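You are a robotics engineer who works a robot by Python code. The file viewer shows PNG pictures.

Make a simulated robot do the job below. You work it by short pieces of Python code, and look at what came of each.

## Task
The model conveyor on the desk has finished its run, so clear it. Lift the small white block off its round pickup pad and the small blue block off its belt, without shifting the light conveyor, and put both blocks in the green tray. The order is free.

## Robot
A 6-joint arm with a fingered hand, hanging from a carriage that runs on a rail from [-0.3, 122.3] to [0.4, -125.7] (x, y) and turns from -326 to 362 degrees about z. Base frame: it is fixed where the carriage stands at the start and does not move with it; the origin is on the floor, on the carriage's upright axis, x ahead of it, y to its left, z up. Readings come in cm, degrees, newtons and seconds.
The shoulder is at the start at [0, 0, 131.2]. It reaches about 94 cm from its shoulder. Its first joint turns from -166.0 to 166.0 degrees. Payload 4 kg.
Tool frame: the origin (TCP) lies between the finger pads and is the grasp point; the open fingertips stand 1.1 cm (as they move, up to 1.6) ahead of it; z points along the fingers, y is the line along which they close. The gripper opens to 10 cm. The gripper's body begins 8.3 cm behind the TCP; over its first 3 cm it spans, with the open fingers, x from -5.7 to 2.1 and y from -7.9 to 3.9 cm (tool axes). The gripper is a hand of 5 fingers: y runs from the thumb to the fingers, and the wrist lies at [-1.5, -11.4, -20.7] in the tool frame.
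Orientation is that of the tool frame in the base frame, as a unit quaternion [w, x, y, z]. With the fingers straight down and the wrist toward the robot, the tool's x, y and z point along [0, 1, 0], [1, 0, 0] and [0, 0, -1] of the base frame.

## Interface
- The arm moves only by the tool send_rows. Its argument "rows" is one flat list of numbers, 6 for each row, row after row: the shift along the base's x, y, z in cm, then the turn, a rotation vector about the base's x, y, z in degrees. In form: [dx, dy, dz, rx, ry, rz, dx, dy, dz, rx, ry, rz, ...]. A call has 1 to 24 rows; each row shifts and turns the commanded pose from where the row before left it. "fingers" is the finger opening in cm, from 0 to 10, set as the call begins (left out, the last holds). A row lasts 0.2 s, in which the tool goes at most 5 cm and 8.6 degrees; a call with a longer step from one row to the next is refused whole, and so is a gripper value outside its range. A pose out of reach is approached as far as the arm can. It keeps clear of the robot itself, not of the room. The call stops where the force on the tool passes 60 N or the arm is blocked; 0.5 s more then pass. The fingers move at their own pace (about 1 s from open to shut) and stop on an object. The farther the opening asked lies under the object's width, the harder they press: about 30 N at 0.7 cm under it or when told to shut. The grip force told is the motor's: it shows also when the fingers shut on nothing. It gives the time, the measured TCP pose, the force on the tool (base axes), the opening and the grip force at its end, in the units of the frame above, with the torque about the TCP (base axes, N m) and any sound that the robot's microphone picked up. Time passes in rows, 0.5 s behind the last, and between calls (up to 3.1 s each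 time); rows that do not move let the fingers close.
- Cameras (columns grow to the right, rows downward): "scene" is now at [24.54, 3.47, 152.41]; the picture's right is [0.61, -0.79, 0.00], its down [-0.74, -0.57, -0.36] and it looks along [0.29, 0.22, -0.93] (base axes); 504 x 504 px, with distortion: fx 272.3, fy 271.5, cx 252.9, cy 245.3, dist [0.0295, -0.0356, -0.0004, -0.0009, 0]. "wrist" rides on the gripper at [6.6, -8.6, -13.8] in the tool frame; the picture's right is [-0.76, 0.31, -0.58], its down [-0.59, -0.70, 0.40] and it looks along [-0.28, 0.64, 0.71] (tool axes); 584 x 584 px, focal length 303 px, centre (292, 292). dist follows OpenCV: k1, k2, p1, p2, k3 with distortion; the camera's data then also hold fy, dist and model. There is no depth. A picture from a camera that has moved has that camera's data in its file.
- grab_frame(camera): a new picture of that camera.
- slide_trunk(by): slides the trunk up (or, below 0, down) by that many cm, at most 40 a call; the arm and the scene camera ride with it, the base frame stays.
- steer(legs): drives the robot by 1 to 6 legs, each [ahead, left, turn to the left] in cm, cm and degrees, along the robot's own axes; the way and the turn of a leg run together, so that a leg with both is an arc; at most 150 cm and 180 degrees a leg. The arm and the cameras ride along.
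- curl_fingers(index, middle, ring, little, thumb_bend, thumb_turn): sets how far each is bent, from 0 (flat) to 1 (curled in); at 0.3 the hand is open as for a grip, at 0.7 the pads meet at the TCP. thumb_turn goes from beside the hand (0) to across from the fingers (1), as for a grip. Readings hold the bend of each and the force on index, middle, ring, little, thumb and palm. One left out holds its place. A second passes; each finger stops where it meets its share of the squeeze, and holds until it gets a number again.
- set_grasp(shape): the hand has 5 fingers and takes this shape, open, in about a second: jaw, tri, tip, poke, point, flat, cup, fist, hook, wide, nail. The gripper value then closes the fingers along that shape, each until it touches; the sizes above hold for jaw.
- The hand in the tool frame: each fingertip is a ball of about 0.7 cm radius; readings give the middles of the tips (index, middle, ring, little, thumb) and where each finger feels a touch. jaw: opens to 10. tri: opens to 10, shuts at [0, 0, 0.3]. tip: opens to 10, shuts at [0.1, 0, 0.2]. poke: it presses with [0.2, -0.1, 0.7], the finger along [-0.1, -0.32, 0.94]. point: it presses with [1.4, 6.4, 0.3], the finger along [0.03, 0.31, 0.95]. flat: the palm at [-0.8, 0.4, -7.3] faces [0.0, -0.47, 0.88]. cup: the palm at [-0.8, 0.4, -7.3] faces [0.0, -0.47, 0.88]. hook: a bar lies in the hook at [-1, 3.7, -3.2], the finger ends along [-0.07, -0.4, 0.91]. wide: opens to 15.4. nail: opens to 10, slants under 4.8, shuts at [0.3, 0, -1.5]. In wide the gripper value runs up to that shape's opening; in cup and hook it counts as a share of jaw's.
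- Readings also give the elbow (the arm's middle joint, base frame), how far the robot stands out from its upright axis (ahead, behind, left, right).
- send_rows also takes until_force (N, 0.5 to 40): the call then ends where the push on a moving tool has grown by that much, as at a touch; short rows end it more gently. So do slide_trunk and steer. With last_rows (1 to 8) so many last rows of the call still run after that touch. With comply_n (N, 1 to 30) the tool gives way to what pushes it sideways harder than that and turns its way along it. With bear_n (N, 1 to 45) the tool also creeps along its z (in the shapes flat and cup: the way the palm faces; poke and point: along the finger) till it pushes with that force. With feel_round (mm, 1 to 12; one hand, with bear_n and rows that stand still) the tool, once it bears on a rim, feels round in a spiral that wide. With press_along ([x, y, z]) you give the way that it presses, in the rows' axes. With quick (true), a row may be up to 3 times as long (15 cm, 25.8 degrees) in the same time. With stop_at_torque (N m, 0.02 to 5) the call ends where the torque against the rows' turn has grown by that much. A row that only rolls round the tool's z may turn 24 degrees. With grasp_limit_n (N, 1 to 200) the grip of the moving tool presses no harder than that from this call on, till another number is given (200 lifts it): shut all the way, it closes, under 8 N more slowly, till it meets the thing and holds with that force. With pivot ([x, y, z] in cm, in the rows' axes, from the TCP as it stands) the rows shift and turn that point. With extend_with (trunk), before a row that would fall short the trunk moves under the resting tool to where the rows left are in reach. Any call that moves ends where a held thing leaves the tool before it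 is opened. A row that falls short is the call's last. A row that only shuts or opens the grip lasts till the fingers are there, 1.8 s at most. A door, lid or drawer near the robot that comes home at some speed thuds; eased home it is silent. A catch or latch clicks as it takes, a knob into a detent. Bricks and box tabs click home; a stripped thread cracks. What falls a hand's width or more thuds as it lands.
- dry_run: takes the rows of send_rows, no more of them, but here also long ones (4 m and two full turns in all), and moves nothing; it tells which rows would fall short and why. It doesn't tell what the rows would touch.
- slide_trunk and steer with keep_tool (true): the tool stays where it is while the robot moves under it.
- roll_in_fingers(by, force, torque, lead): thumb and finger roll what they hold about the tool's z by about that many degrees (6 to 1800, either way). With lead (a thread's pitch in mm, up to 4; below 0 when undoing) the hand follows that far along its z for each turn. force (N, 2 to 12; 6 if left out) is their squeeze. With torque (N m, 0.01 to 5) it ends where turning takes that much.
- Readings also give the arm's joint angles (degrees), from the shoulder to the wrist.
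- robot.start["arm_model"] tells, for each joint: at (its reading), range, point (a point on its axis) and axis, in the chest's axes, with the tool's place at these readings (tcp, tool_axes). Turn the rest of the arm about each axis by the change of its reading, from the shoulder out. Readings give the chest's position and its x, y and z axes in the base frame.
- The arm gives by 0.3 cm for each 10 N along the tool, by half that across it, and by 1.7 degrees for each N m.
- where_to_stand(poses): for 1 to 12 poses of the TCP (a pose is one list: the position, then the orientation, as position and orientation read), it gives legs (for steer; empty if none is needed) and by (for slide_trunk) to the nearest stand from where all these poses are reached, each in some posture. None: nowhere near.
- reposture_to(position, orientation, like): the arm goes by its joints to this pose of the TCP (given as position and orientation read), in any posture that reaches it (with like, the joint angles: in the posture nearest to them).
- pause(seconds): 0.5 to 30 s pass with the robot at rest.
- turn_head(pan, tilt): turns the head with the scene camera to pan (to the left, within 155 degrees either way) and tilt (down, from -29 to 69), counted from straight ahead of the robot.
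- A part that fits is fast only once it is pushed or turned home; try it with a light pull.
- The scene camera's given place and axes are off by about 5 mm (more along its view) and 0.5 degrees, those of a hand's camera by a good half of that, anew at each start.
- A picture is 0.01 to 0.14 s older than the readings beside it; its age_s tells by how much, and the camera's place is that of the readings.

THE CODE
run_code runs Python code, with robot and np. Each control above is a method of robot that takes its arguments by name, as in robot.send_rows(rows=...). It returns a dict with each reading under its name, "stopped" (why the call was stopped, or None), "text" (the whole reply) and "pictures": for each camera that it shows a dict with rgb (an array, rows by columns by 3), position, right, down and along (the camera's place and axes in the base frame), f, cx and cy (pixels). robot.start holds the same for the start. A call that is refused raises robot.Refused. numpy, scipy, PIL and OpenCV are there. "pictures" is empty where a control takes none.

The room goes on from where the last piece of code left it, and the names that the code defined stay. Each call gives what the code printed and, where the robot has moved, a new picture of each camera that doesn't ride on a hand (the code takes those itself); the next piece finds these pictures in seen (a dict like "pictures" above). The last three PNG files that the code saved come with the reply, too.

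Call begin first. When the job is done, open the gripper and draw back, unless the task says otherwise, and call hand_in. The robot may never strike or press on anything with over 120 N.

Request:
begin()

```text
The code runs in /workdir/runs/start0.
time_s: 0.0
position: [51.38, 6.87, 104.94]
orientation: [0.0, 0.707, 0.707, 0.0]
ft_force: [0.9, 0.1, 0.5]
torque: [0.0, -0.01, -0.02]
gripper_width: 10.0
gripper_force: 0.1
shape: jaw
bend: [0.3, 0.3, 0.3, 0.3, 0.3, 0.98]
finger forces: [0.1, 0.1, 0.0, 0.0, 0.0, 0.0]
fingertips: [[0.64, 5.5, 0.01], [-1.15, 5.71, 0.37], [-2.8, 5.68, 0.05], [-4.37, 5.33, -2.09], [-0.07, -5.84, 0.25]]
joint angles: [-5.9, 26.8, 0.0, 121.7, -9.4, -111.9, 13.4]
elbow: [20.2, 1.92, 99.79]
trunk travel left (down, up): [-42.5, 17.5]
robot x, y, heading: [-0.41, 0.06, 0.2]
stands out: [58.5, 9.4, 15.4, 9.4]
chest position: [0.02, -0.08, 131.19]
chest axes: [[1.0, 0.0, 0.0], [0.0, 1.0, 0.0], [0.0, 0.0, 1.0]]
head pan, tilt: [37.4, 68.8]
at 0 s; pictures: scene
```

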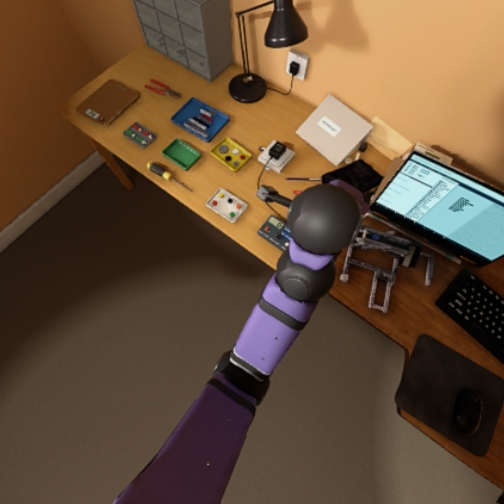

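```python
from PIL import Image
import cv2, json
print({k:(v if k!='pictures' else None) for k,v in robot.start.items() if k!='text'})
def save(p,name,scale=2,crop=None):
    im=p['rgb'] if isinstance(p,dict) else p
    if crop: im=im[crop[1]:crop[3],crop[0]:crop[2]]
    im=cv2.resize(np.ascontiguousarray(im),None,fx=scale,fy=scale,interpolation=cv2.INTER_CUBIC)
    Image.fromarray(im).save(name)
r=robot.grab_frame(camera='wrist')
print(r['text'])
w=r['pictures']['wrist']
print({k:v for k,v in w.items() if k!='rgb'})
save(w,'w.png',2)
s=robot.start['pictures']['scene']
print({k:v for k,v in s.items() if k!='rgb'})
save(s,'s.png',4,(240,130,504,380))
```

```text
{'stopped': None, 'time_s': 0.0, 'position': [51.38, 6.87, 104.94], 'orientation': [0.0, 0.707, 0.707, 0.0], 'ft_force': [0.9, 0.1, 0.5], 'torque': [0.0, -0.01, -0.02], 'gripper_width': 10.0, 'gripper_force': 0.1, 'shape': 'jaw', 'bend': [0.3, 0.3, 0.3, 0.3, 0.3, 0.98], 'finger forces': [0.1, 0.1, 0.0, 0.0, 0.0, 0.0], 'fingertips': [[0.64, 5.5, 0.01], [-1.15, 5.71, 0.37], [-2.8, 5.68, 0.05], [-4.37, 5.33, -2.09], [-0.07, -5.84, 0.25]], 'joint angles': [-5.9, 26.8, 0.0, 121.7, -9.4, -111.9, 13.4], 'elbow': [20.2, 1.92, 99.79], 'trunk travel left (down, up)': [-42.5, 17.5], 'robot x, y, heading': [-0.41, 0.06, 0.2], 'stands out': [58.5, 9.4, 15.4, 9.4], 'chest position': [0.02, -0.08, 131.19], 'chest axes': [[1.0, 0.0, 0.0], [0.0, 1.0, 0.0], [0.0, 0.0, 1.0]], 'head pan, tilt': [37.4, 68.8], 'pictures': None, 'arm_model': {'at': [-5.87, 26.81, 0.0, 121.72, -9.42, -111.95, 13.44], 'range': [[-164.0, 164.0], [-66.0, 124.0], [0.0, 0.0], [2.0, 147.0], [-84.0, 84.0], [-115.0, 115.0], [-172.0, 172.0]], 'point': [[0.0, 0.0, 10.28], [0.0, 0.0, 0.0], [5.0, 0.51, -9.94], [19.98, 2.06, -31.43], [36.13, 3.72, -12.09], [40.0, 5.4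, -5.52], [44.21, 5.4, -11.11]], 'axis': [[0.0, 0.0, -1.0], [0.1023, -0.9947, 0.0], [0.0, 0.0, 0.0], [0.1023, -0.9947, 0.0], [0.8484, 0.0873, -0.5221], [0.186, -0.9726, 0.1396], [0.6017, 0.0004, -0.7987]], 'slides': [False, False, False, False, False, False, False], 'tcp': [51.42, 6.91, -26.21], 'tool_axes': [[-0.0003, 1.0, 0.0003], [1.0, 0.0003, -0.0001], [-0.0001, 0.0003, -1.0]]}}
taken
{'position': array([ 42.65,  13.51, 118.71]), 'right': array([ 0.3085, -0.756 ,  0.5772]), 'down': array([-0.7018, -0.5905, -0.3986]), 'along': array([ 0.6422, -0.2821, -0.7127]), 'f': 302.7, 'cx': 292.0, 'cy': 292.0, 'age_s': 0.025}
{'position': array([ 24.54,   3.47, 152.41]), 'right': array([ 0.6079, -0.794 ,  0.    ]), 'down': array([-0.7401, -0.5666, -0.3624]), 'along': array([ 0.2877,  0.2203, -0.932 ]), 'f': 272.3, 'cx': 252.9, 'cy': 245.3, 'fy': 271.5, 'dist': array([ 0.0295, -0.0356, -0.0004, -0.0009,  0.    ]), 'model': 'radial', 'age_s': 0.047}
at 0 s; pictures: w.png, s.png
```

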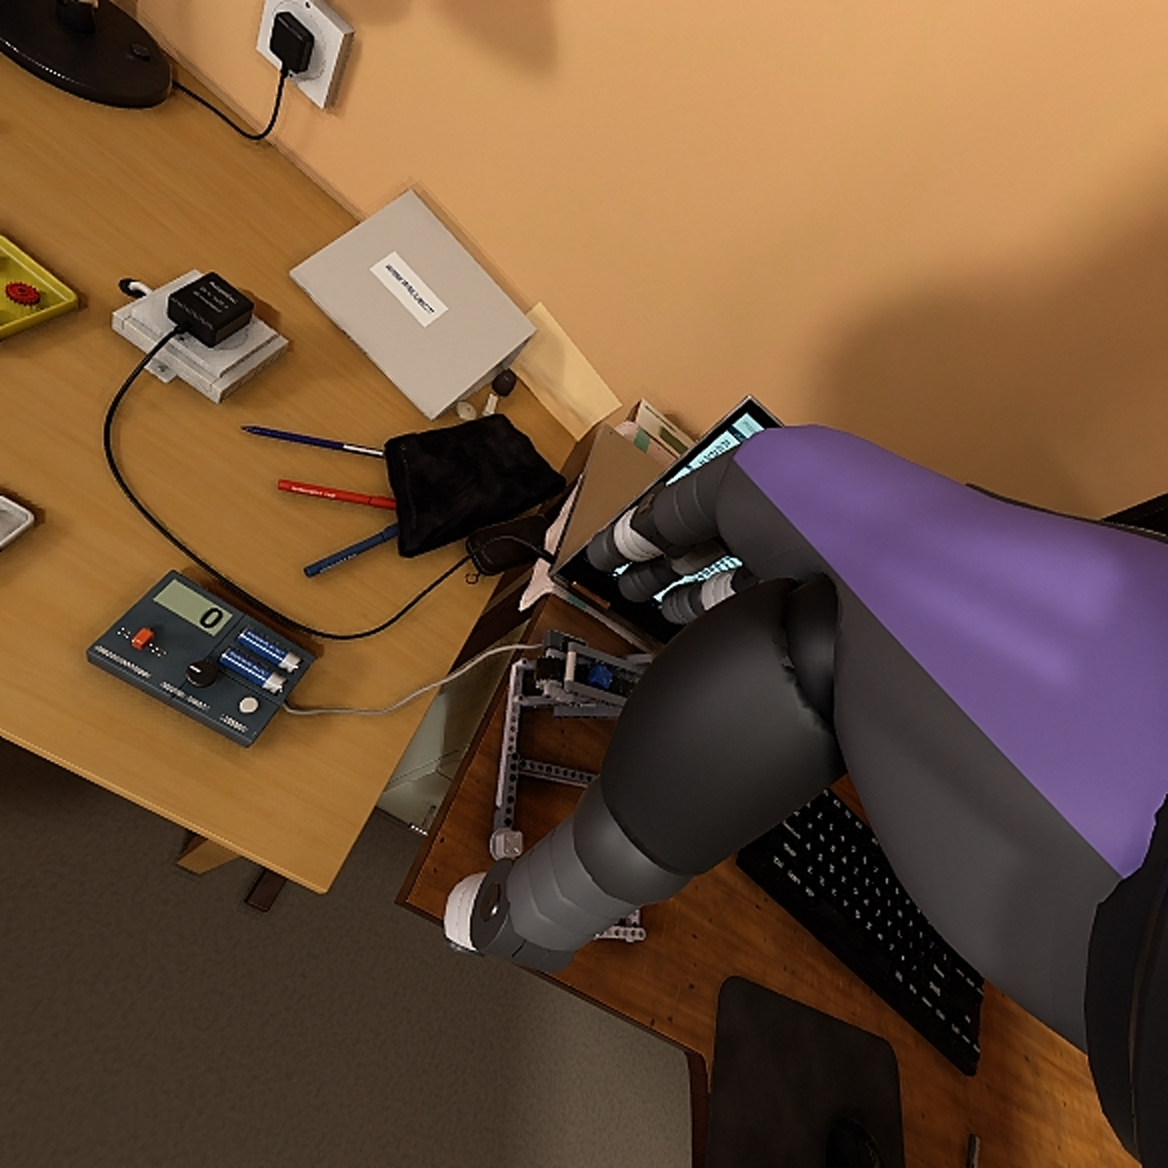

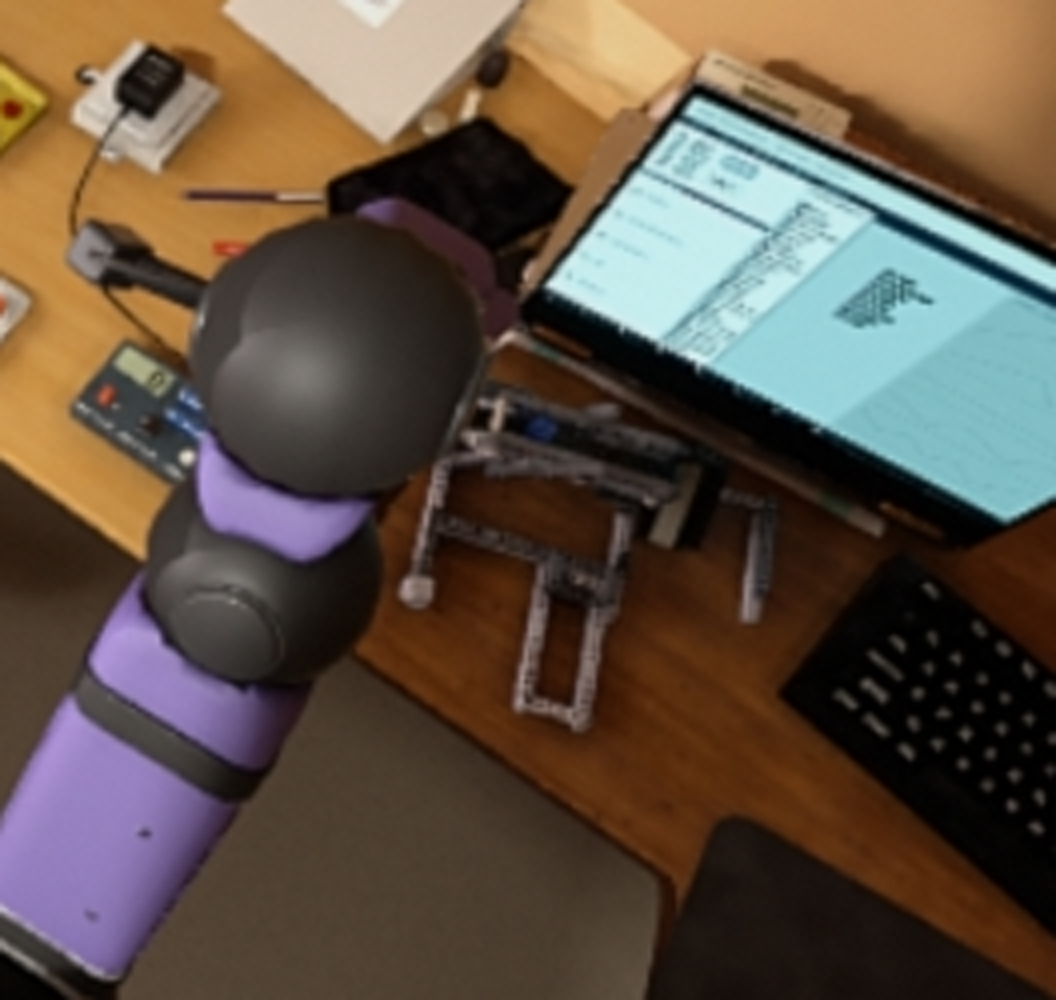

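```python
from scipy.spatial.transform import Rotation as Rot
def ray(p,u,v):
    if 'dist' in p:
        K=np.array([[p['f'],0,p['cx']],[0,p.get('fy',p['f']),p['cy']],[0,0,1]])
        x,y=cv2.undistortPoints(np.array([[[u,v]]],float),K,np.array(p['dist']))[0,0]
    else:
        x,y=(u-p['cx'])/p['f'],(v-p['cy'])/p['f']
    d=np.array(p['along'])+x*np.array(p['right'])+y*np.array(p['down'])
    return np.array(p['position'],float),d/np.linalg.norm(d)
def tri(obs):
    A=np.zeros((3,3));b=np.zeros(3);R=[]
    for p,u,v in obs:
        o,d=ray(p,u,v);M=np.eye(3)-np.outer(d,d);A+=M;b+=M@o;R.append((o,M))
    X=np.linalg.solve(A,b)
    return X.round(2),[round(float(np.linalg.norm(M@(X-o))),2) for o,M in R]
def onz(p,u,v,z):
    o,d=ray(p,u,v);return (o+d*(z-o[2])/d[2]).round(2)
def proj(p,X):
    d=np.array(X,float)-p['position'];c=np.array([d@p['right'],d@p['down'],d@p['along']])
    if 'dist' in p:
        K=np.array([[p['f'],0,p['cx']],[0,p.get('fy',p['f']),p['cy']],[0,0,1]])
        return cv2.projectPoints(c.reshape(1,3),np.zeros(3),np.zeros(3),K,np.array(p['dist']))[0].ravel()
    return np.array([p['cx']+p['f']*c[0]/c[2],p['cy']+p['f']*c[1]/c[2]])
s0,w0=s,w
print('white',tri([(s,344.25,277.5),(w,254,421.5)]))
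print('blue',tri([(s,375.3,237),(w,300,338)]))
print('laptop corner',tri([(s,240+697/4,130+85/4),(w,375,198)]))
print('laptop lower corner',tri([(s,240+522/4,130+312/4),(w,276,289)]))
print('desk corner',tri([(s,240+355/4,130+655/4),(w,199,451)]))
print('switch',tri([(s,240+106/4,130+396/4),(w,71.5,318)]))
print('gear',tri([(s,240+11/4,130+107/4),(w,11.5,147)]))
for z in (72,75): print(onz(s,182,154,z))
```

```text
white (array([55.43, -5.15, 78.07]), [0.11, 0.11])
blue (array([69.21, -5.61, 81.73]), [0.03, 0.03])
laptop corner (array([ 83.14,   0.2 , 100.11]), [0.21, 0.21])
laptop lower corner (array([81.47, -0.61, 74.23]), [0.6, 0.6])
desk corner (array([52.27, -4.86, 64.64]), [1.01, 1.01])
switch (array([57.57, 22.82, 69.68]), [0.18, 0.18])
gear (array([82.66, 53.66, 58.25]), [0.33, 0.33])
[62.02 64.51 72.  ]
[60.62 62.24 75.  ]
at 0 s; pictures: none, as the robot has not moved
```

```python
def Rq(q): return Rot.from_quat([q[1],q[2],q[3],q[0]])
state={'pos':np.array(robot.start['position']),'R':Rq(robot.start['orientation'])}
def upd(r):
    state['pos']=np.array(r['position']);state['R']=Rq(r['orientation']);state['r']=r;return r
cmd={'pos':state['pos'].copy(),'R':state['R']}
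def brief(r):
    print({k:r.get(k) for k in ('stopped','position','orientation','ft_force','gripper_width','gripper_force','finger forces','joint angles')})
    for l in r['text'].split('\n'):
        if any(x in l.lower() for x in ('sound','short','touch','stopp','heard','left the')): print('  >',l)
def mkrows(pos=None,R=None,step=3.0,astep=6.0):
    p0,R0=state['pos'],state['R']
    dp=np.zeros(3) if pos is None else np.array(pos,float)-p0
    rv=np.zeros(3) if R is None else (R*R0.inv()).as_rotvec(degrees=True)
    n=int(max(1,np.ceil(np.linalg.norm(dp)/step),np.ceil(np.linalg.norm(rv)/astep)))
    return [list(np.r_[dp/n,rv/n]) for i in range(n)]
def go(pos=None,R=None,step=3.0,astep=6.0,quiet=False,**kw):
    rows=mkrows(pos,R,step,astep)
    while rows:
        c,rows=rows[:24],rows[24:]
        r=upd(robot.send_rows(rows=[float(x) for row in c for x in row],**kw))
        if r['stopped']: break
    if not quiet: brief(r)
    return r
def dry(pos=None,R=None):
    rows=mkrows(pos,R,10,20)
    print(robot.dry_run(rows=[float(x) for row in rows for x in row])['text'])
def grab(c='wrist'): return robot.grab_frame(camera=c)['pictures'][c]
Rdown=Rq([0,0.70711,0.70711,0])
r=go([48,-22,103],Rdown)
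print(r['text'])
w1=grab();save(w1,'w.png',2)
```

```text
{'stopped': None, 'position': [48.44, -18.46, 103.67], 'orientation': [0.0, 0.707, 0.708, 0.001], 'ft_force': [0.3, 0.3, -0.3], 'gripper_width': 10.0, 'gripper_force': 0.1, 'finger forces': [0.0, 0.1, 0.0, 0.1, 0.0, 0.0], 'joint angles': [22.5, 28.6, 0.0, 117.2, 33.9, -114.8, -49.6]}
  > out of reach, approached as far as the arm can: row 9 (row 9: the arm would meet the robot's body; short by 0.6 cm and 0.0 degrees)
time_s: 2.2
position: [48.44, -18.46, 103.67]
orientation: [0.0, 0.707, 0.708, 0.001]
ft_force: [0.3, 0.3, -0.3]
torque: [0.02, 0.03, 0.02]
gripper_width: 10.0
gripper_force: 0.1
shape: jaw
bend: [0.3, 0.3, 0.3, 0.3, 0.3, 0.98]
finger forces: [0.0, 0.1, 0.0, 0.1, 0.0, 0.0]
fingertips: [[0.64, 5.5, 0.01], [-1.15, 5.71, 0.37], [-2.8, 5.68, 0.05], [-4.37, 5.33, -2.09], [-0.07, -5.84, 0.25]]
joint angles: [22.5, 28.6, 0.0, 117.2, 33.9, -114.8, -49.6]
elbow: [19.37, -8.28, 100.34]
out of reach, approached as far as the arm can: row 9 (row 9: the arm would meet the robot's body; short by 0.6 cm and 0.0 degrees)
joints allow a turn about the tool's z of: [10.0, 0.0]
trunk travel left (down, up): [-42.5, 17.5]
robot x, y, heading: [-0.41, 0.06, 0.2]
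stands out: [55.5, 9.5, 10.8, 25.5]
chest position: [0.03, -0.09, 131.19]
chest axes: [[1.0, 0.0, 0.0001], [0.0, 1.0, -0.0001], [-0.0001, 0.0001, 1.0]]
head pan, tilt: [37.4, 68.8]
at 2 s; pictures: scene, w.png
```

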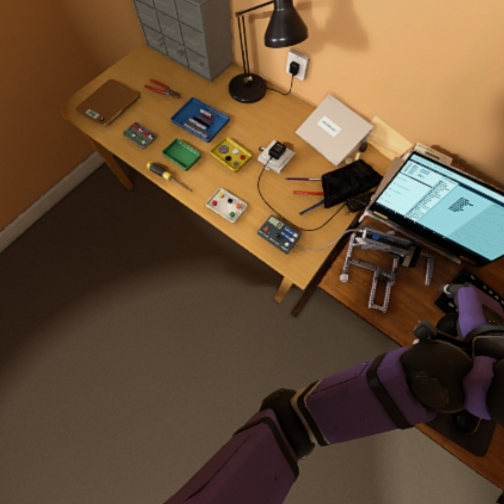

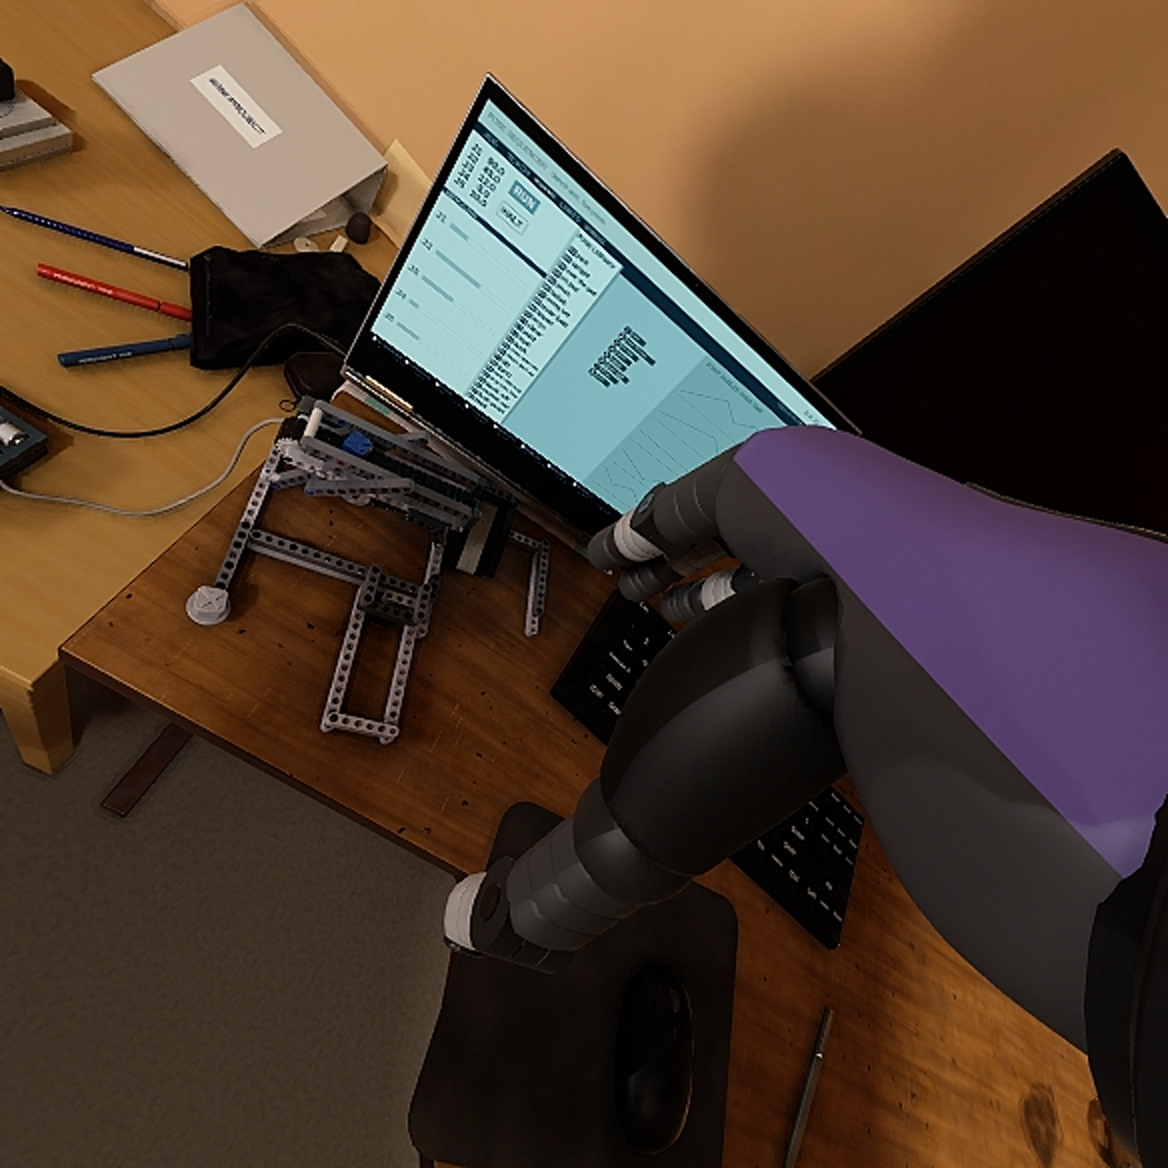

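```python
s1=seen['scene']
print('white',tri([(s0,344.25,277.5),(w0,254,421.5),(w1,104.5,301)]))
print('blue',tri([(s0,375.3,237),(w0,300,338),(w1,179,221)]))
print('laptop corner',tri([(s0,240+697/4,130+85/4),(w0,375,198),(w1,244,37)]))
print('laptop lower corner',tri([(s0,240+522/4,130+312/4),(w0,276,289),(w1,171,186)]))
print('desk corner',tri([(w0,199,451),(w1,30.5,325)]))
print('red pen',tri([(w0,140,242.5),(w1,20,135)]))
print('blue pen',tri([(w0,153,285.5),(w1,30,179.5)]))
save(w1,'a.png',5,(70,170,300,390))
save(w0,'b.png',6,(220,290,360,480))
save(s1,'c.png',6,(110,80,270,240))
```

```text
white (array([55.69, -5.38, 77.41]), [0.21, 0.12, 0.1])
blue (array([69.42, -5.71, 81.53]), [0.09, 0.08, 0.13])
laptop corner (array([ 82.76,   0.3 , 100.42]), [0.27, 0.21, 0.1])
laptop lower corner (array([79.86, -0.15, 75.94]), [0.86, 0.47, 0.47])
desk corner (array([50.  , -1.1 , 74.16]), [0.11, 0.11])
red pen (array([77.37, 24.69, 64.73]), [0.05, 0.05])
blue pen (array([71.47, 17.85, 64.57]), [0.01, 0.01])
at 2 s; pictures: a.png, b.png, c.png
```

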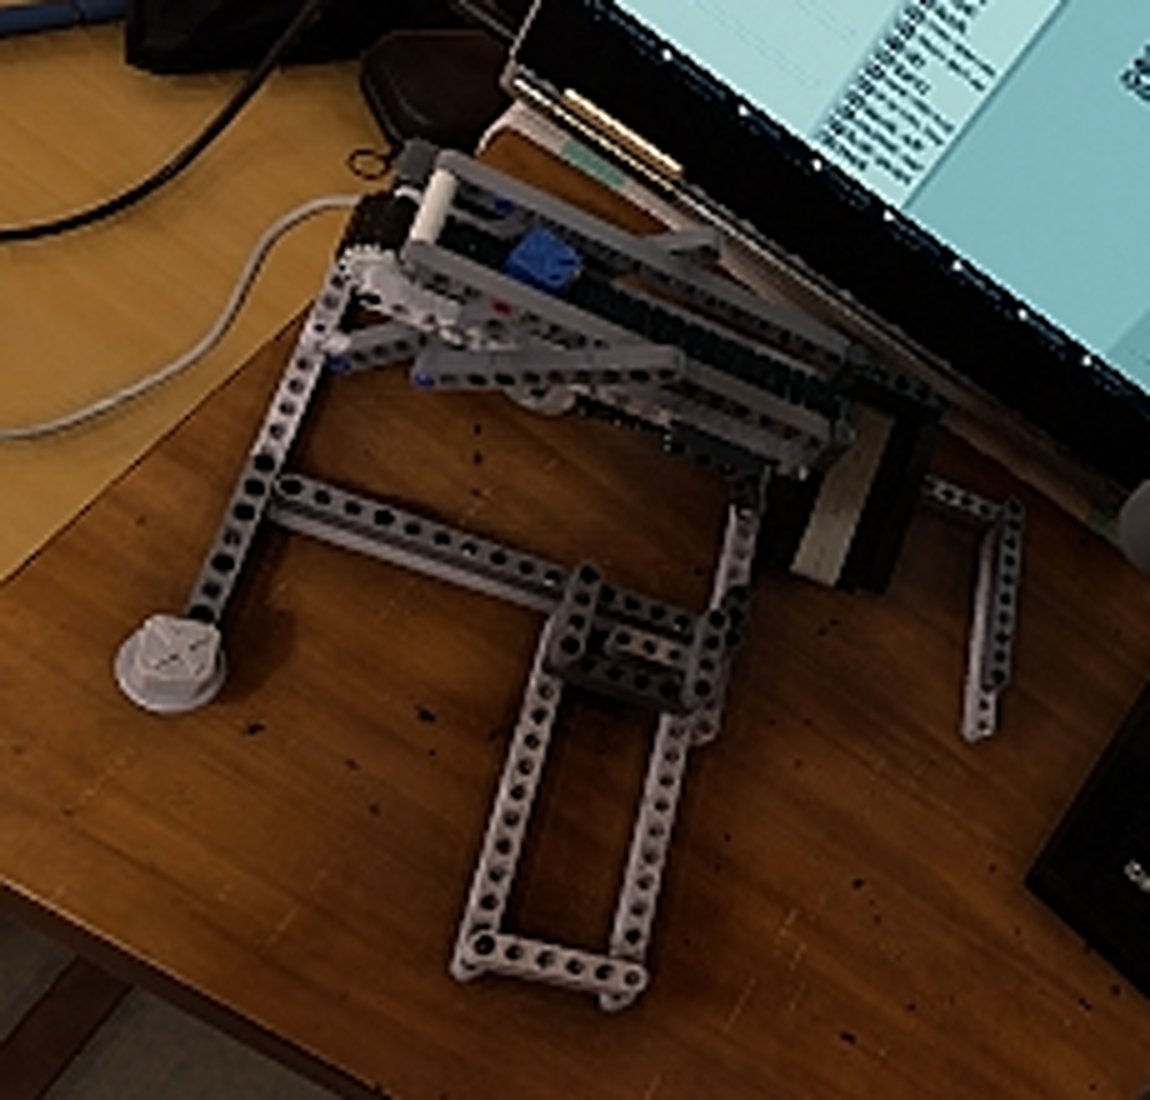

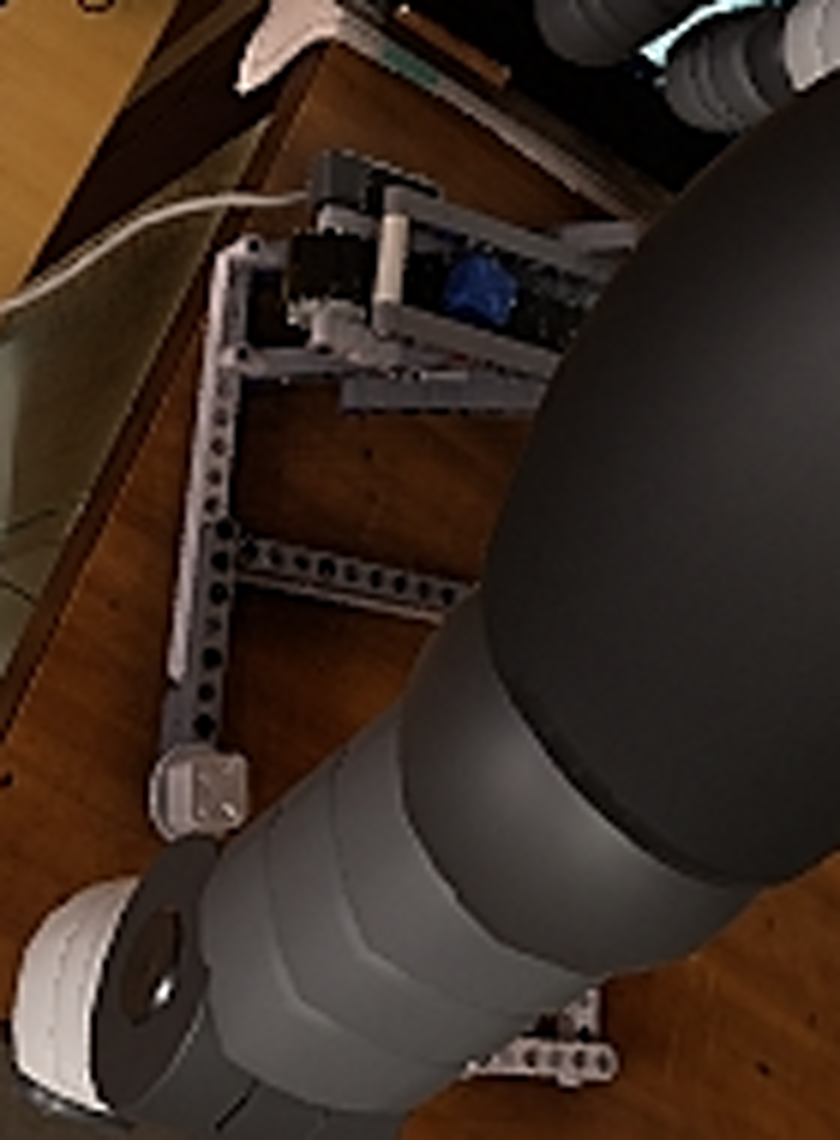

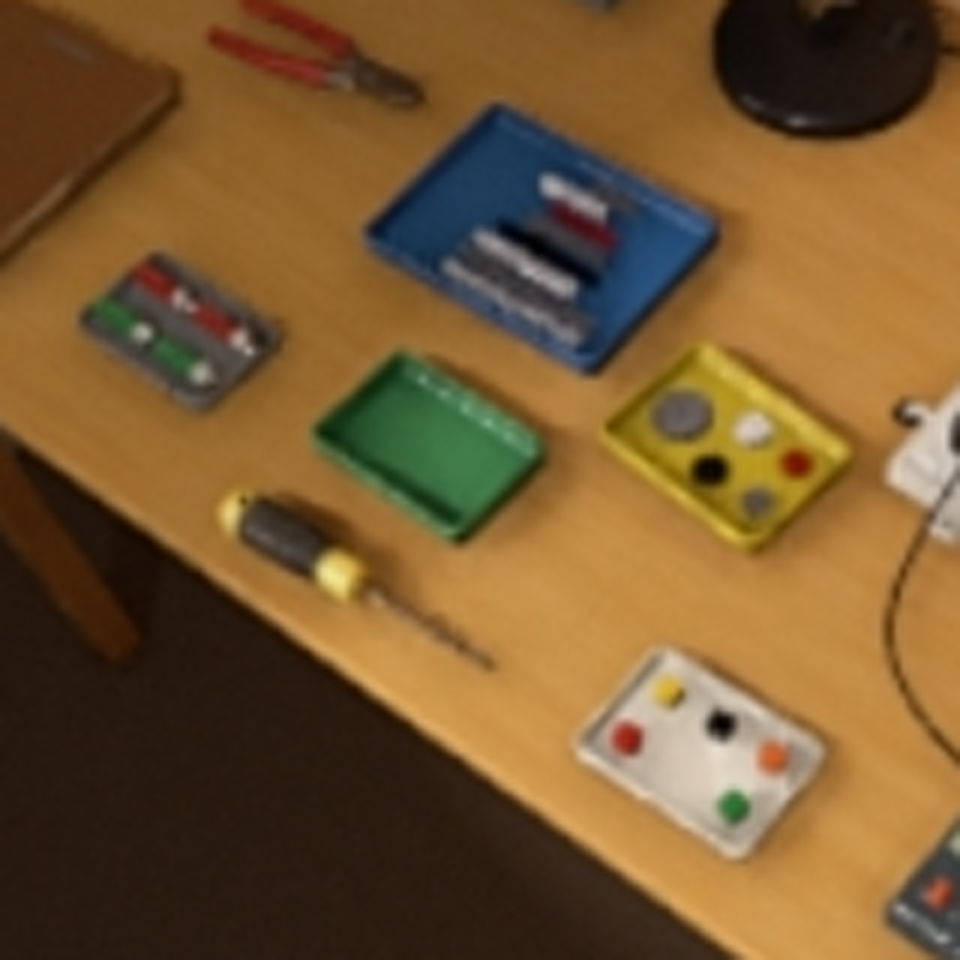

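```python
am=robot.start['arm_model']
from scipy.optimize import least_squares
AT=np.array(am['at']);RNG=np.array(am['range'])
def fk(q,full=False):
    R=np.eye(3);t=np.zeros(3);pts=[]
    for i in range(7):
        pts.append(R@np.array(am['point'][i])+t)
        a=np.array(am['axis'][i])
        if np.linalg.norm(a)<.5: continue
        Ri=Rot.from_rotvec(a/np.linalg.norm(a)*np.radians(q[i]-AT[i])).as_matrix();p=np.array(am['point'][i])
        t=t+R@(p-Ri@p);R=R@Ri
    P=R@np.array(am['tcp'])+t;RR=R@np.array(am['tool_axes']).T
    return (P,RR,pts) if full else (P,RR)
def chest():
    r=state['r'];return np.array(r['chest position']),np.array(r['chest axes']).T
idx=[0,1,3,4,5,6]
def ik(pos,R,q0=None,ch=None):
    c,C=chest() if ch is None else ch
    p=C.T@(np.array(pos)-c);Rm=C.T@R.as_matrix()
    q0=np.array(state['r']['joint angles'] if q0 is None else q0,float)
    def f(x):
        q=np.zeros(7);q[idx]=x;P,RR=fk(q)
        return np.r_[P-p,Rot.from_matrix(RR@Rm.T).as_rotvec(degrees=True)*.5]
    s=least_squares(f,np.clip(q0[idx],RNG[idx,0]+.01,RNG[idx,1]-.01),bounds=(RNG[idx,0],RNG[idx,1]))
    q=np.zeros(7);q[idx]=s.x
    return q.round(1),round(float(np.linalg.norm(s.fun)),2)
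P,RR=fk(state['r']['joint angles']);print(P+chest()[0],RR.round(3))
for p in ([55.7,-5.4,77],[69.4,-5.7,81.5],[55,-10,92],[60,-10,92]):
    for yaw in (-90,-45,0,45,90):
        print(p,yaw,ik(p,Rot.from_euler('z',yaw,degrees=True)*Rdown))
```

```text
[ 48.45253504 -18.52555472 103.63009138] [[-0.001  1.     0.001]
 [ 1.     0.001  0.004]
 [ 0.004  0.001 -1.   ]]
[55.7, -5.4, 77] -90 (array([-14.6,  47.9,   0. ,  24.6,  80.8, -53.8,  29.4]), 0.0)
[55.7, -5.4, 77] -45 (array([-10.7,  22. ,   0. ,  74.6,  63.7, -56.3,  -9.8]), 0.0)
[55.7, -5.4, 77] 0 (array([ 11.3,  13.1,   0. ,  86.7, -14.8, -62.5,   4.1]), 0.0)
[55.7, -5.4, 77] 45 (array([   6.3,   31.1,    0. ,   77.3,   84. , -113.6, -133.4]), 9.77)
[55.7, -5.4, 77] 90 (array([   4.2,   41.2,    0. ,   51.9,   79. , -115. , -172. ]), 8.33)
[69.4, -5.7, 81.5] -90 (array([ -9.6,  64.8,   0. ,   2. ,  56.9, -48.2,  48.1]), 5.97)
[69.4, -5.7, 81.5] -45 (array([ -6.7,  48.2,   0. ,  35.5,  45.8, -48.8,   7.5]), 0.0)
[69.4, -5.7, 81.5] 0 (array([  8.2,  37.4,   0. ,  56. ,  -8.9, -56.4,   0.9]), 0.0)
[69.4, -5.7, 81.5] 45 (array([   3.4,   44.8,    0. ,   66.1,   84. , -109.2, -130.4]), 15.51)
[69.4, -5.7, 81.5] 90 (array([   3.4,   52.3,    0. ,   45.5,   79.7, -115. , -172. ]), 15.01)
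[55, -10, 92] -90 (array([ -8.9,  70.3,   0. ,   2. ,  84. , -53.9,  21.6]), 5.48)
[55, -10, 92] -45 (array([ -4.5,  28. ,   0. ,  91.1,  84. , -63.4, -43. ]), 4.1)
[55, -10, 92] 0 (array([  4.6,  29.3,   0. ,  97.4,  84. , -92.6, -87.7]), 0.41)
[55, -10, 92] 45 (array([  10.3,   37.5,    0. ,   80.4,   81.3, -115. , -129.3]), 2.63)
[55, -10, 92] 90 (array([   9. ,   63.4,    0. ,   25.7,   74.2, -115. , -172. ]), 6.71)
[60, -10, 92] -90 (array([ -9.1,  70.5,   0. ,   5.1,  84. , -53.3,  20.4]), 1.82)
[60, -10, 92] -45 (array([ -4.9,  37.7,   0. ,  77. ,  84. , -62.7, -40.7]), 1.63)
[60, -10, 92] 0 (array([  3.5,  32.4,   0. ,  91.3,  60.9, -89.1, -63.7]), 2.72)
[60, -10, 92] 45 (array([   9.8,   45.2,    0. ,   69.3,   84. , -115. , -133.1]), 3.34)
[60, -10, 92] 90 (array([   8.1,   62.7,    0. ,   30.5,   75.2, -115. , -172. ]), 6.5)
at 2 s; pictures: none, as the robot has not moved
```

```python
qn=[5,20,0,80,0,-55,0]
for dz in (0,8,17):
  print('dz',dz)
  for p in ([55.7,-5.4,77],[55.7,-5.4,90],[69.4,-5.7,81.5],[69.4,-5.7,92],[50,-12,88]):
    print(p,[ (yaw,)+ik(p,Rot.from_euler('z',yaw,degrees=True)*Rdown,qn,(np.array([0,0,131.2+dz]),np.eye(3))) for yaw in (0,)])
```

```text
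dz 0
[55.7, -5.4, 77] [(0, array([ 11.4,  13.1,   0. ,  86.6, -14.9, -62.4,   4.1]), 0.0)]
[55.7, -5.4, 90] [(0, array([ 18.5,  25.5,   0. ,  97. , -74.9, -78.6,  59.6]), 0.0)]
[69.4, -5.7, 81.5] [(0, array([  8.3,  37.5,   0. ,  55.8,  -9. , -56.3,   0.9]), 0.0)]
[69.4, -5.7, 92] [(0, array([  9.6,  39.9,   0. ,  70.1, -19.5, -72.4,  10.9]), 0.0)]
[50, -12, 88] [(0, array([ 30. ,  20. ,   0. , 102.2, -84. , -72.5,  59.2]), 0.64)]
dz 8
[55.7, -5.4, 77] [(0, array([ 10.5,  13.9,   0. ,  71.5,  -9.5, -48.4,  -1.3]), 0.0)]
[55.7, -5.4, 90] [(0, array([ 12.8,  14.6,   0. ,  93.5, -23.4, -70.3,  11.9]), 0.0)]
[69.4, -5.7, 81.5] [(0, array([  7.9,  42.4,   0. ,  32.6,  -6. , -38.1,  -2.6]), 0.0)]
[69.4, -5.7, 92] [(0, array([  8.5,  37.5,   0. ,  60.3, -10.4, -60.6,   2.3]), 0.0)]
[50, -12, 88] [(0, array([ 27. ,  10.1,   0. ,  97. , -44.4, -67. ,  19.9]), 0.0)]
dz 17
[55.7, -5.4, 77] [(0, array([ 10.1,  20.8,   0. ,  44.4,  -6.9, -28.4,  -4.8]), 0.0)]
[55.7, -5.4, 90] [(0, array([ 10.9,  13. ,   0. ,  79.7, -11.6, -55.7,   0.9]), 0.0)]
[69.4, -5.7, 81.5] [(0, array([  7.3,  45.4,   0. ,  12.3,  -3.8, -18.7,  -4.5]), 3.89)]
[69.4, -5.7, 92] [(0, array([  7.9,  40.5,   0. ,  38.9,  -6.5, -42.5,  -2. ]), 0.0)]
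[50, -12, 88] [(0, array([ 23.8,   7.6,   0. ,  83.4, -24.3, -53.9,   0.6]), 0.0)]
at 2 s; pictures: none, as the robot has not moved
```

```python
r=upd(robot.slide_trunk(by=12));brief(r)
r=upd(robot.steer(legs=[[0,-8,0]]));brief(r);print(r['robot x, y, heading'],r['chest position'])
def quat(R):
    q=R.as_quat();return [float(q[3]),float(q[0]),float(q[1]),float(q[2])]
tgt=[48,-12,95]
q,e=ik(tgt,Rdown,[10,15,0,90,-10,-60,0]);print(q,e)
r=upd(robot.reposture_to(position=tgt,orientation=quat(Rdown),like=[float(x) for x in q]));print(r['text'])
w2=grab();save(w2,'w.png',2)
```

```text
{'stopped': None, 'position': [48.38, -18.41, 115.57], 'orientation': [0.001, 0.707, 0.707, 0.0], 'ft_force': [-0.6, -0.1, -0.1], 'gripper_width': 10.0, 'gripper_force': 0.1, 'finger forces': [0.0, 0.0, 0.0, 0.1, 0.0, 0.0], 'joint angles': [22.4, 28.5, 0.0, 117.3, 33.5, -114.7, -49.3]}
{'stopped': None, 'position': [48.46, -26.71, 115.63], 'orientation': [0.001, 0.707, 0.707, 0.0], 'ft_force': [0.0, -1.0, -0.3], 'gripper_width': 10.0, 'gripper_force': 0.1, 'finger forces': [0.0, 0.0, 0.0, 0.1, 0.1, 0.0], 'joint angles': [22.5, 28.6, 0.0, 117.3, 33.5, -114.7, -49.3]}
[0.54, -8.2, -0.2] [0.07, -8.17, 143.23]
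[ 15.9   4.5   0.  109.4 -38.8 -74.7  25. ] 0.0
time_s: 8.1
position: [47.98, -11.98, 94.99]
orientation: [0.001, 0.708, 0.707, -0.002]
ft_force: [-0.8, -0.6, 0.7]
torque: [0.0, 0.0, -0.01]
gripper_width: 10.0
gripper_force: 0.0
shape: jaw
bend: [0.3, 0.3, 0.3, 0.3, 0.3, 0.98]
finger forces: [0.0, 0.0, 0.0, 0.0, 0.0, 0.0]
fingertips: [[0.64, 5.5, 0.01], [-1.15, 5.71, 0.37], [-2.8, 5.68, 0.05], [-4.37, 5.33, -2.09], [-0.07, -5.84, 0.25]]
joint angles: [15.7, 4.7, 0.0, 109.4, -38.3, -75.0, 24.7]
elbow: [6.32, -10.16, 106.41]
trunk travel left (down, up): [-54.5, 5.5]
robot x, y, heading: [0.53, -8.24, -0.2]
stands out: [55.1, 9.4, 10.8, 13.8]
chest position: [0.06, -8.21, 143.25]
chest axes: [[1.0, 0.0, 0.0], [0.0, 1.0, 0.0001], [0.0, -0.0001, 1.0]]
head pan, tilt: [37.4, 68.8]
at 8 s; pictures: scene, w.png
```

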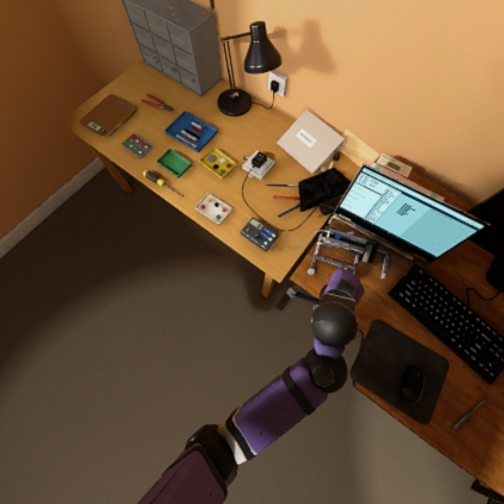

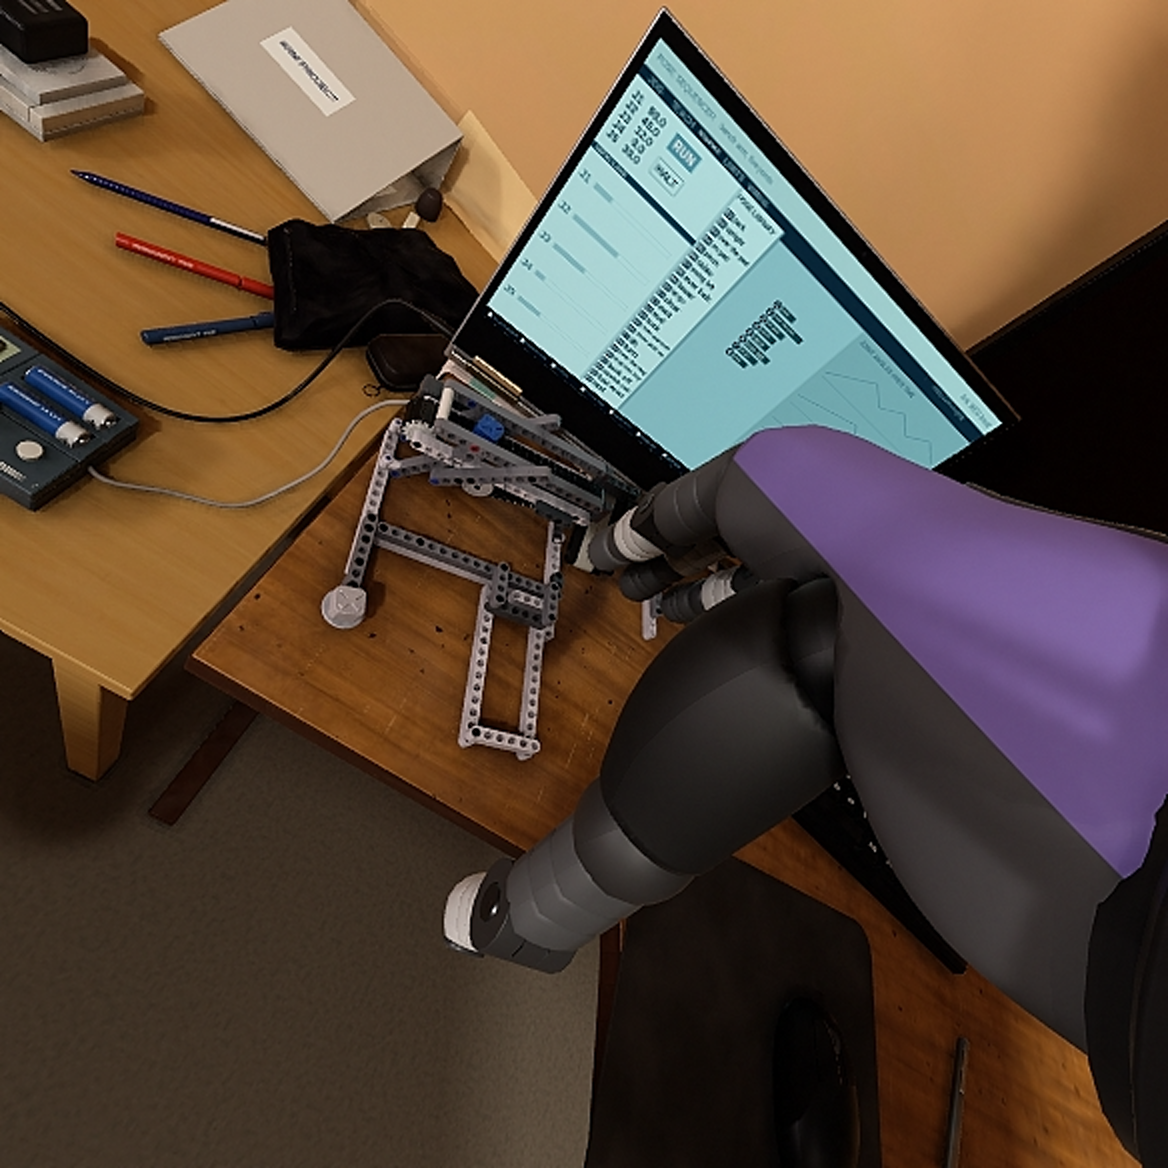

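```python
Z=[0.0]*6
def fing(wd,n=2,**kw): return upd(robot.send_rows(rows=Z*n,fingers=wd,**kw))
ims=[]
for shp in ('tip','nail'):
    r=upd(robot.set_grasp(shape=shp));print(shp,r['fingertips'],r['bend'])
    for wd in (5,3.5,2.6,1.6):
        r=fing(wd,4);print(wd,r['gripper_width'],r['fingertips'],r['bend'])
        if wd==2.6: ims.append(grab())
save(ims[0],'a.png',2);save(ims[1],'b.png',2)
```

```text
tip [[-0.03, 5.53, -0.01], [-0.94, -1.04, -3.03], [-2.39, -1.44, -3.7], [-3.58, -1.22, -4.0], [-0.07, -5.84, 0.25]] [0.3, 0.9, 0.91, 0.9, 0.29, 0.98]
5 5.33 [[-0.04, 3.25, 0.48], [-1.01, -1.18, -3.21], [-2.44, -1.59, -4.01], [-3.31, -1.54, -4.87], [0.07, -3.3, 0.34]] [0.49, 0.91, 0.94, 0.96, 0.5, 1.0]
3.5 3.18 [[0.05, 2.5, 0.44], [-1.01, -1.18, -3.21], [-2.44, -1.59, -4.01], [-3.31, -1.54, -4.87], [0.03, -2.49, 0.35]] [0.54, 0.91, 0.94, 0.96, 0.56, 1.0]
2.6 2.45 [[0.0, 1.91, 0.45], [-0.93, -1.2, -3.32], [-2.38, -1.71, -4.09], [-3.38, -1.58, -4.82], [-0.03, -2.07, 0.27]] [0.58, 0.91, 0.94, 0.96, 0.59, 1.0]
1.6 1.52 [[0.14, 1.49, 0.28], [-0.88, -1.16, -3.13], [-2.38, -1.71, -4.09], [-3.31, -1.6, -4.77], [0.01, -1.6, 0.31]] [0.63, 0.91, 0.94, 0.96, 0.64, 1.0]
nail [[0.04, 5.53, 0.02], [-0.88, -1.16, -3.13], [-2.38, -1.71, -4.09], [-3.31, -1.6, -4.77], [0.05, -5.7, 0.25]] [0.31, 0.91, 0.94, 0.96, 0.31, 0.99]
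5 5.02 [[0.19, 3.19, -1.22], [-0.88, -1.16, -3.13], [-2.3, -1.71, -4.11], [-3.33, -1.62, -4.9], [-0.02, -3.15, -1.17]] [0.57, 0.91, 0.94, 0.96, 0.4, 1.0]
3.5 3.5 [[0.2, 2.58, -1.4], [-0.88, -1.16, -3.13], [-2.3, -1.71, -4.11], [-3.34, -1.41, -4.85], [0.21, -2.47, -1.5]] [0.68, 0.91, 0.94, 0.96, 0.46, 1.0]
2.6 2.56 [[0.18, 2.08, -1.37], [-0.88, -1.16, -3.13], [-2.3, -1.71, -4.11], [-3.28, -1.58, -4.86], [0.22, -2.13, -1.47]] [0.71, 0.91, 0.94, 0.96, 0.48, 1.0]
1.6 1.59 [[0.31, 1.55, -1.34], [-0.91, -1.1, -3.14], [-2.27, -1.6, -4.1], [-3.3, -1.58, -4.9], [0.27, -1.59, -1.55]] [0.74, 0.91, 0.94, 0.96, 0.48, 1.0]
at 23 s; pictures: scene, a.png, b.png
```

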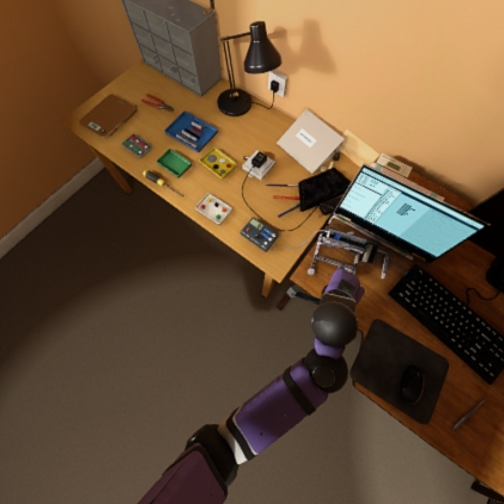

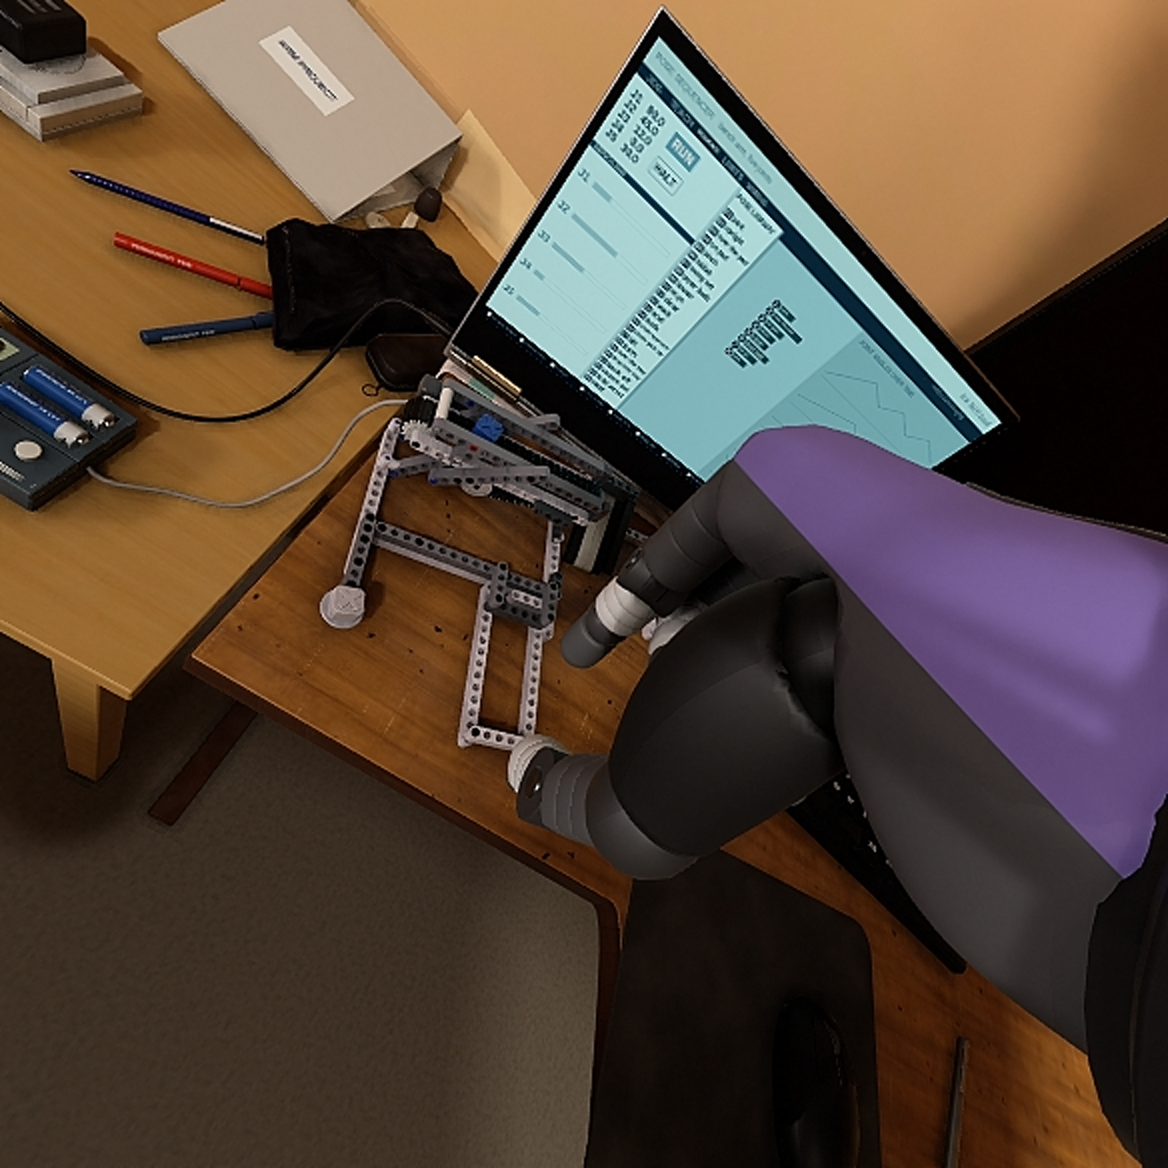

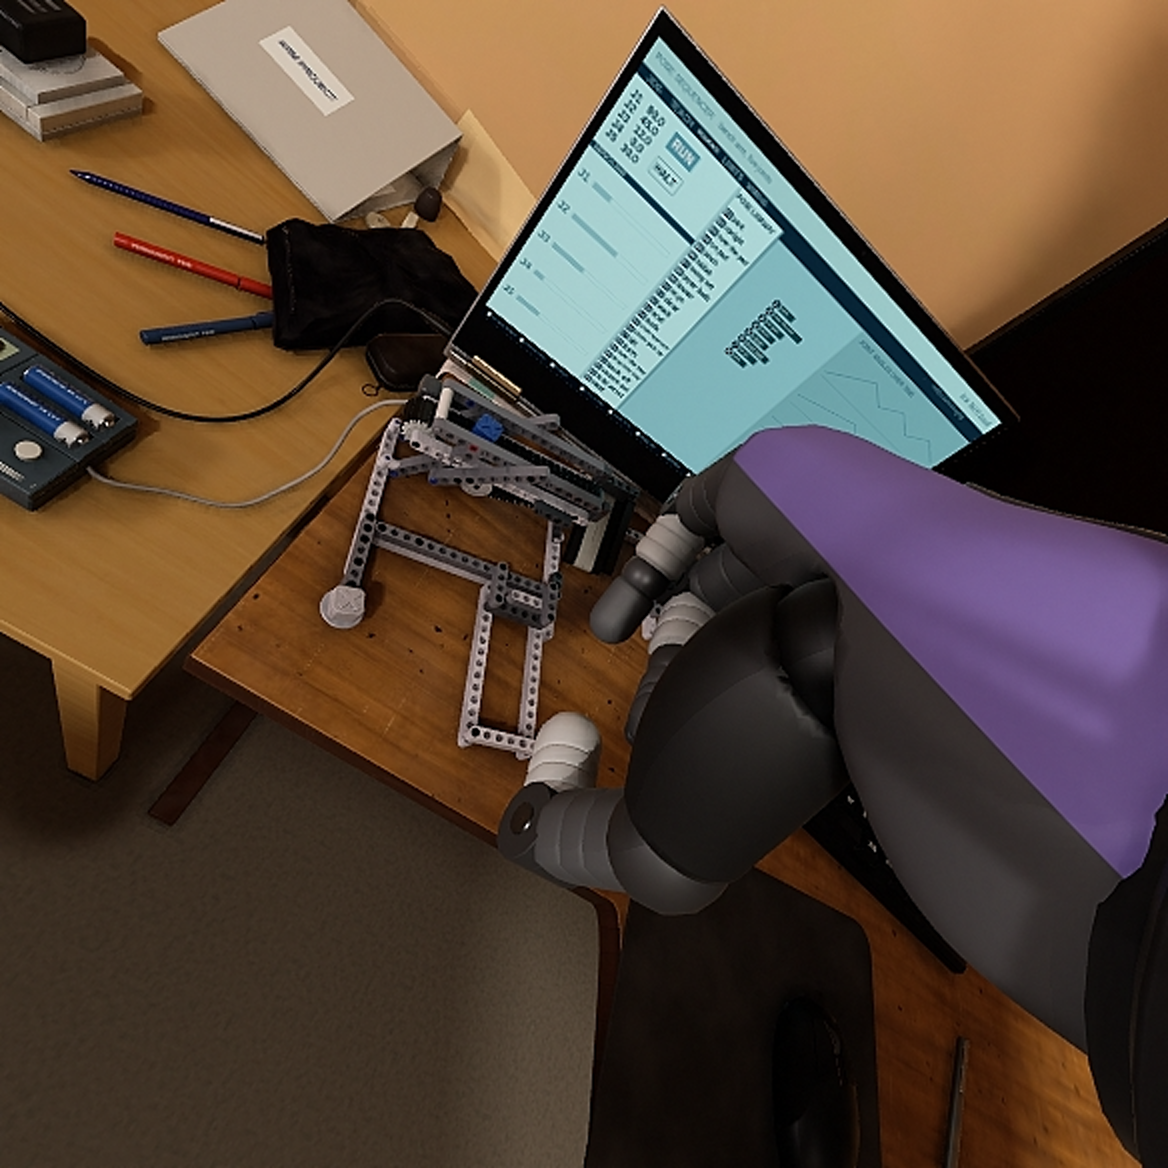

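```python
r=upd(robot.set_grasp(shape='tip'));r=fing(3.5,4)
r=go([66,-12,90],Rdown)
w3=grab();save(w3,'a.png',2)
Rt=Rot.from_euler('y',25,degrees=True)*Rdown
print(Rt.as_matrix().round(2))
print(ik([66,-12,88],Rt))
```

```text
{'stopped': None, 'position': [65.9, -12.05, 89.85], 'orientation': [-0.003, 0.707, 0.707, 0.001], 'ft_force': [-0.1, 0.0, -0.5], 'gripper_width': 3.5, 'gripper_force': 0.0, 'finger forces': [0.1, 0.1, 0.0, 0.0, 0.0, 0.0], 'joint angles': [6.8, 30.3, 0.0, 62.1, -7.7, -55.5, 1.1]}
[[ 0.    0.91 -0.42]
 [ 1.    0.    0.  ]
 [ 0.   -0.42 -0.91]]
(array([  4.9,  57.9,   0. ,  12.3,  -1.7, -56.7,  -3.3]), 1.31)
at 28 s; pictures: scene, a.png
```

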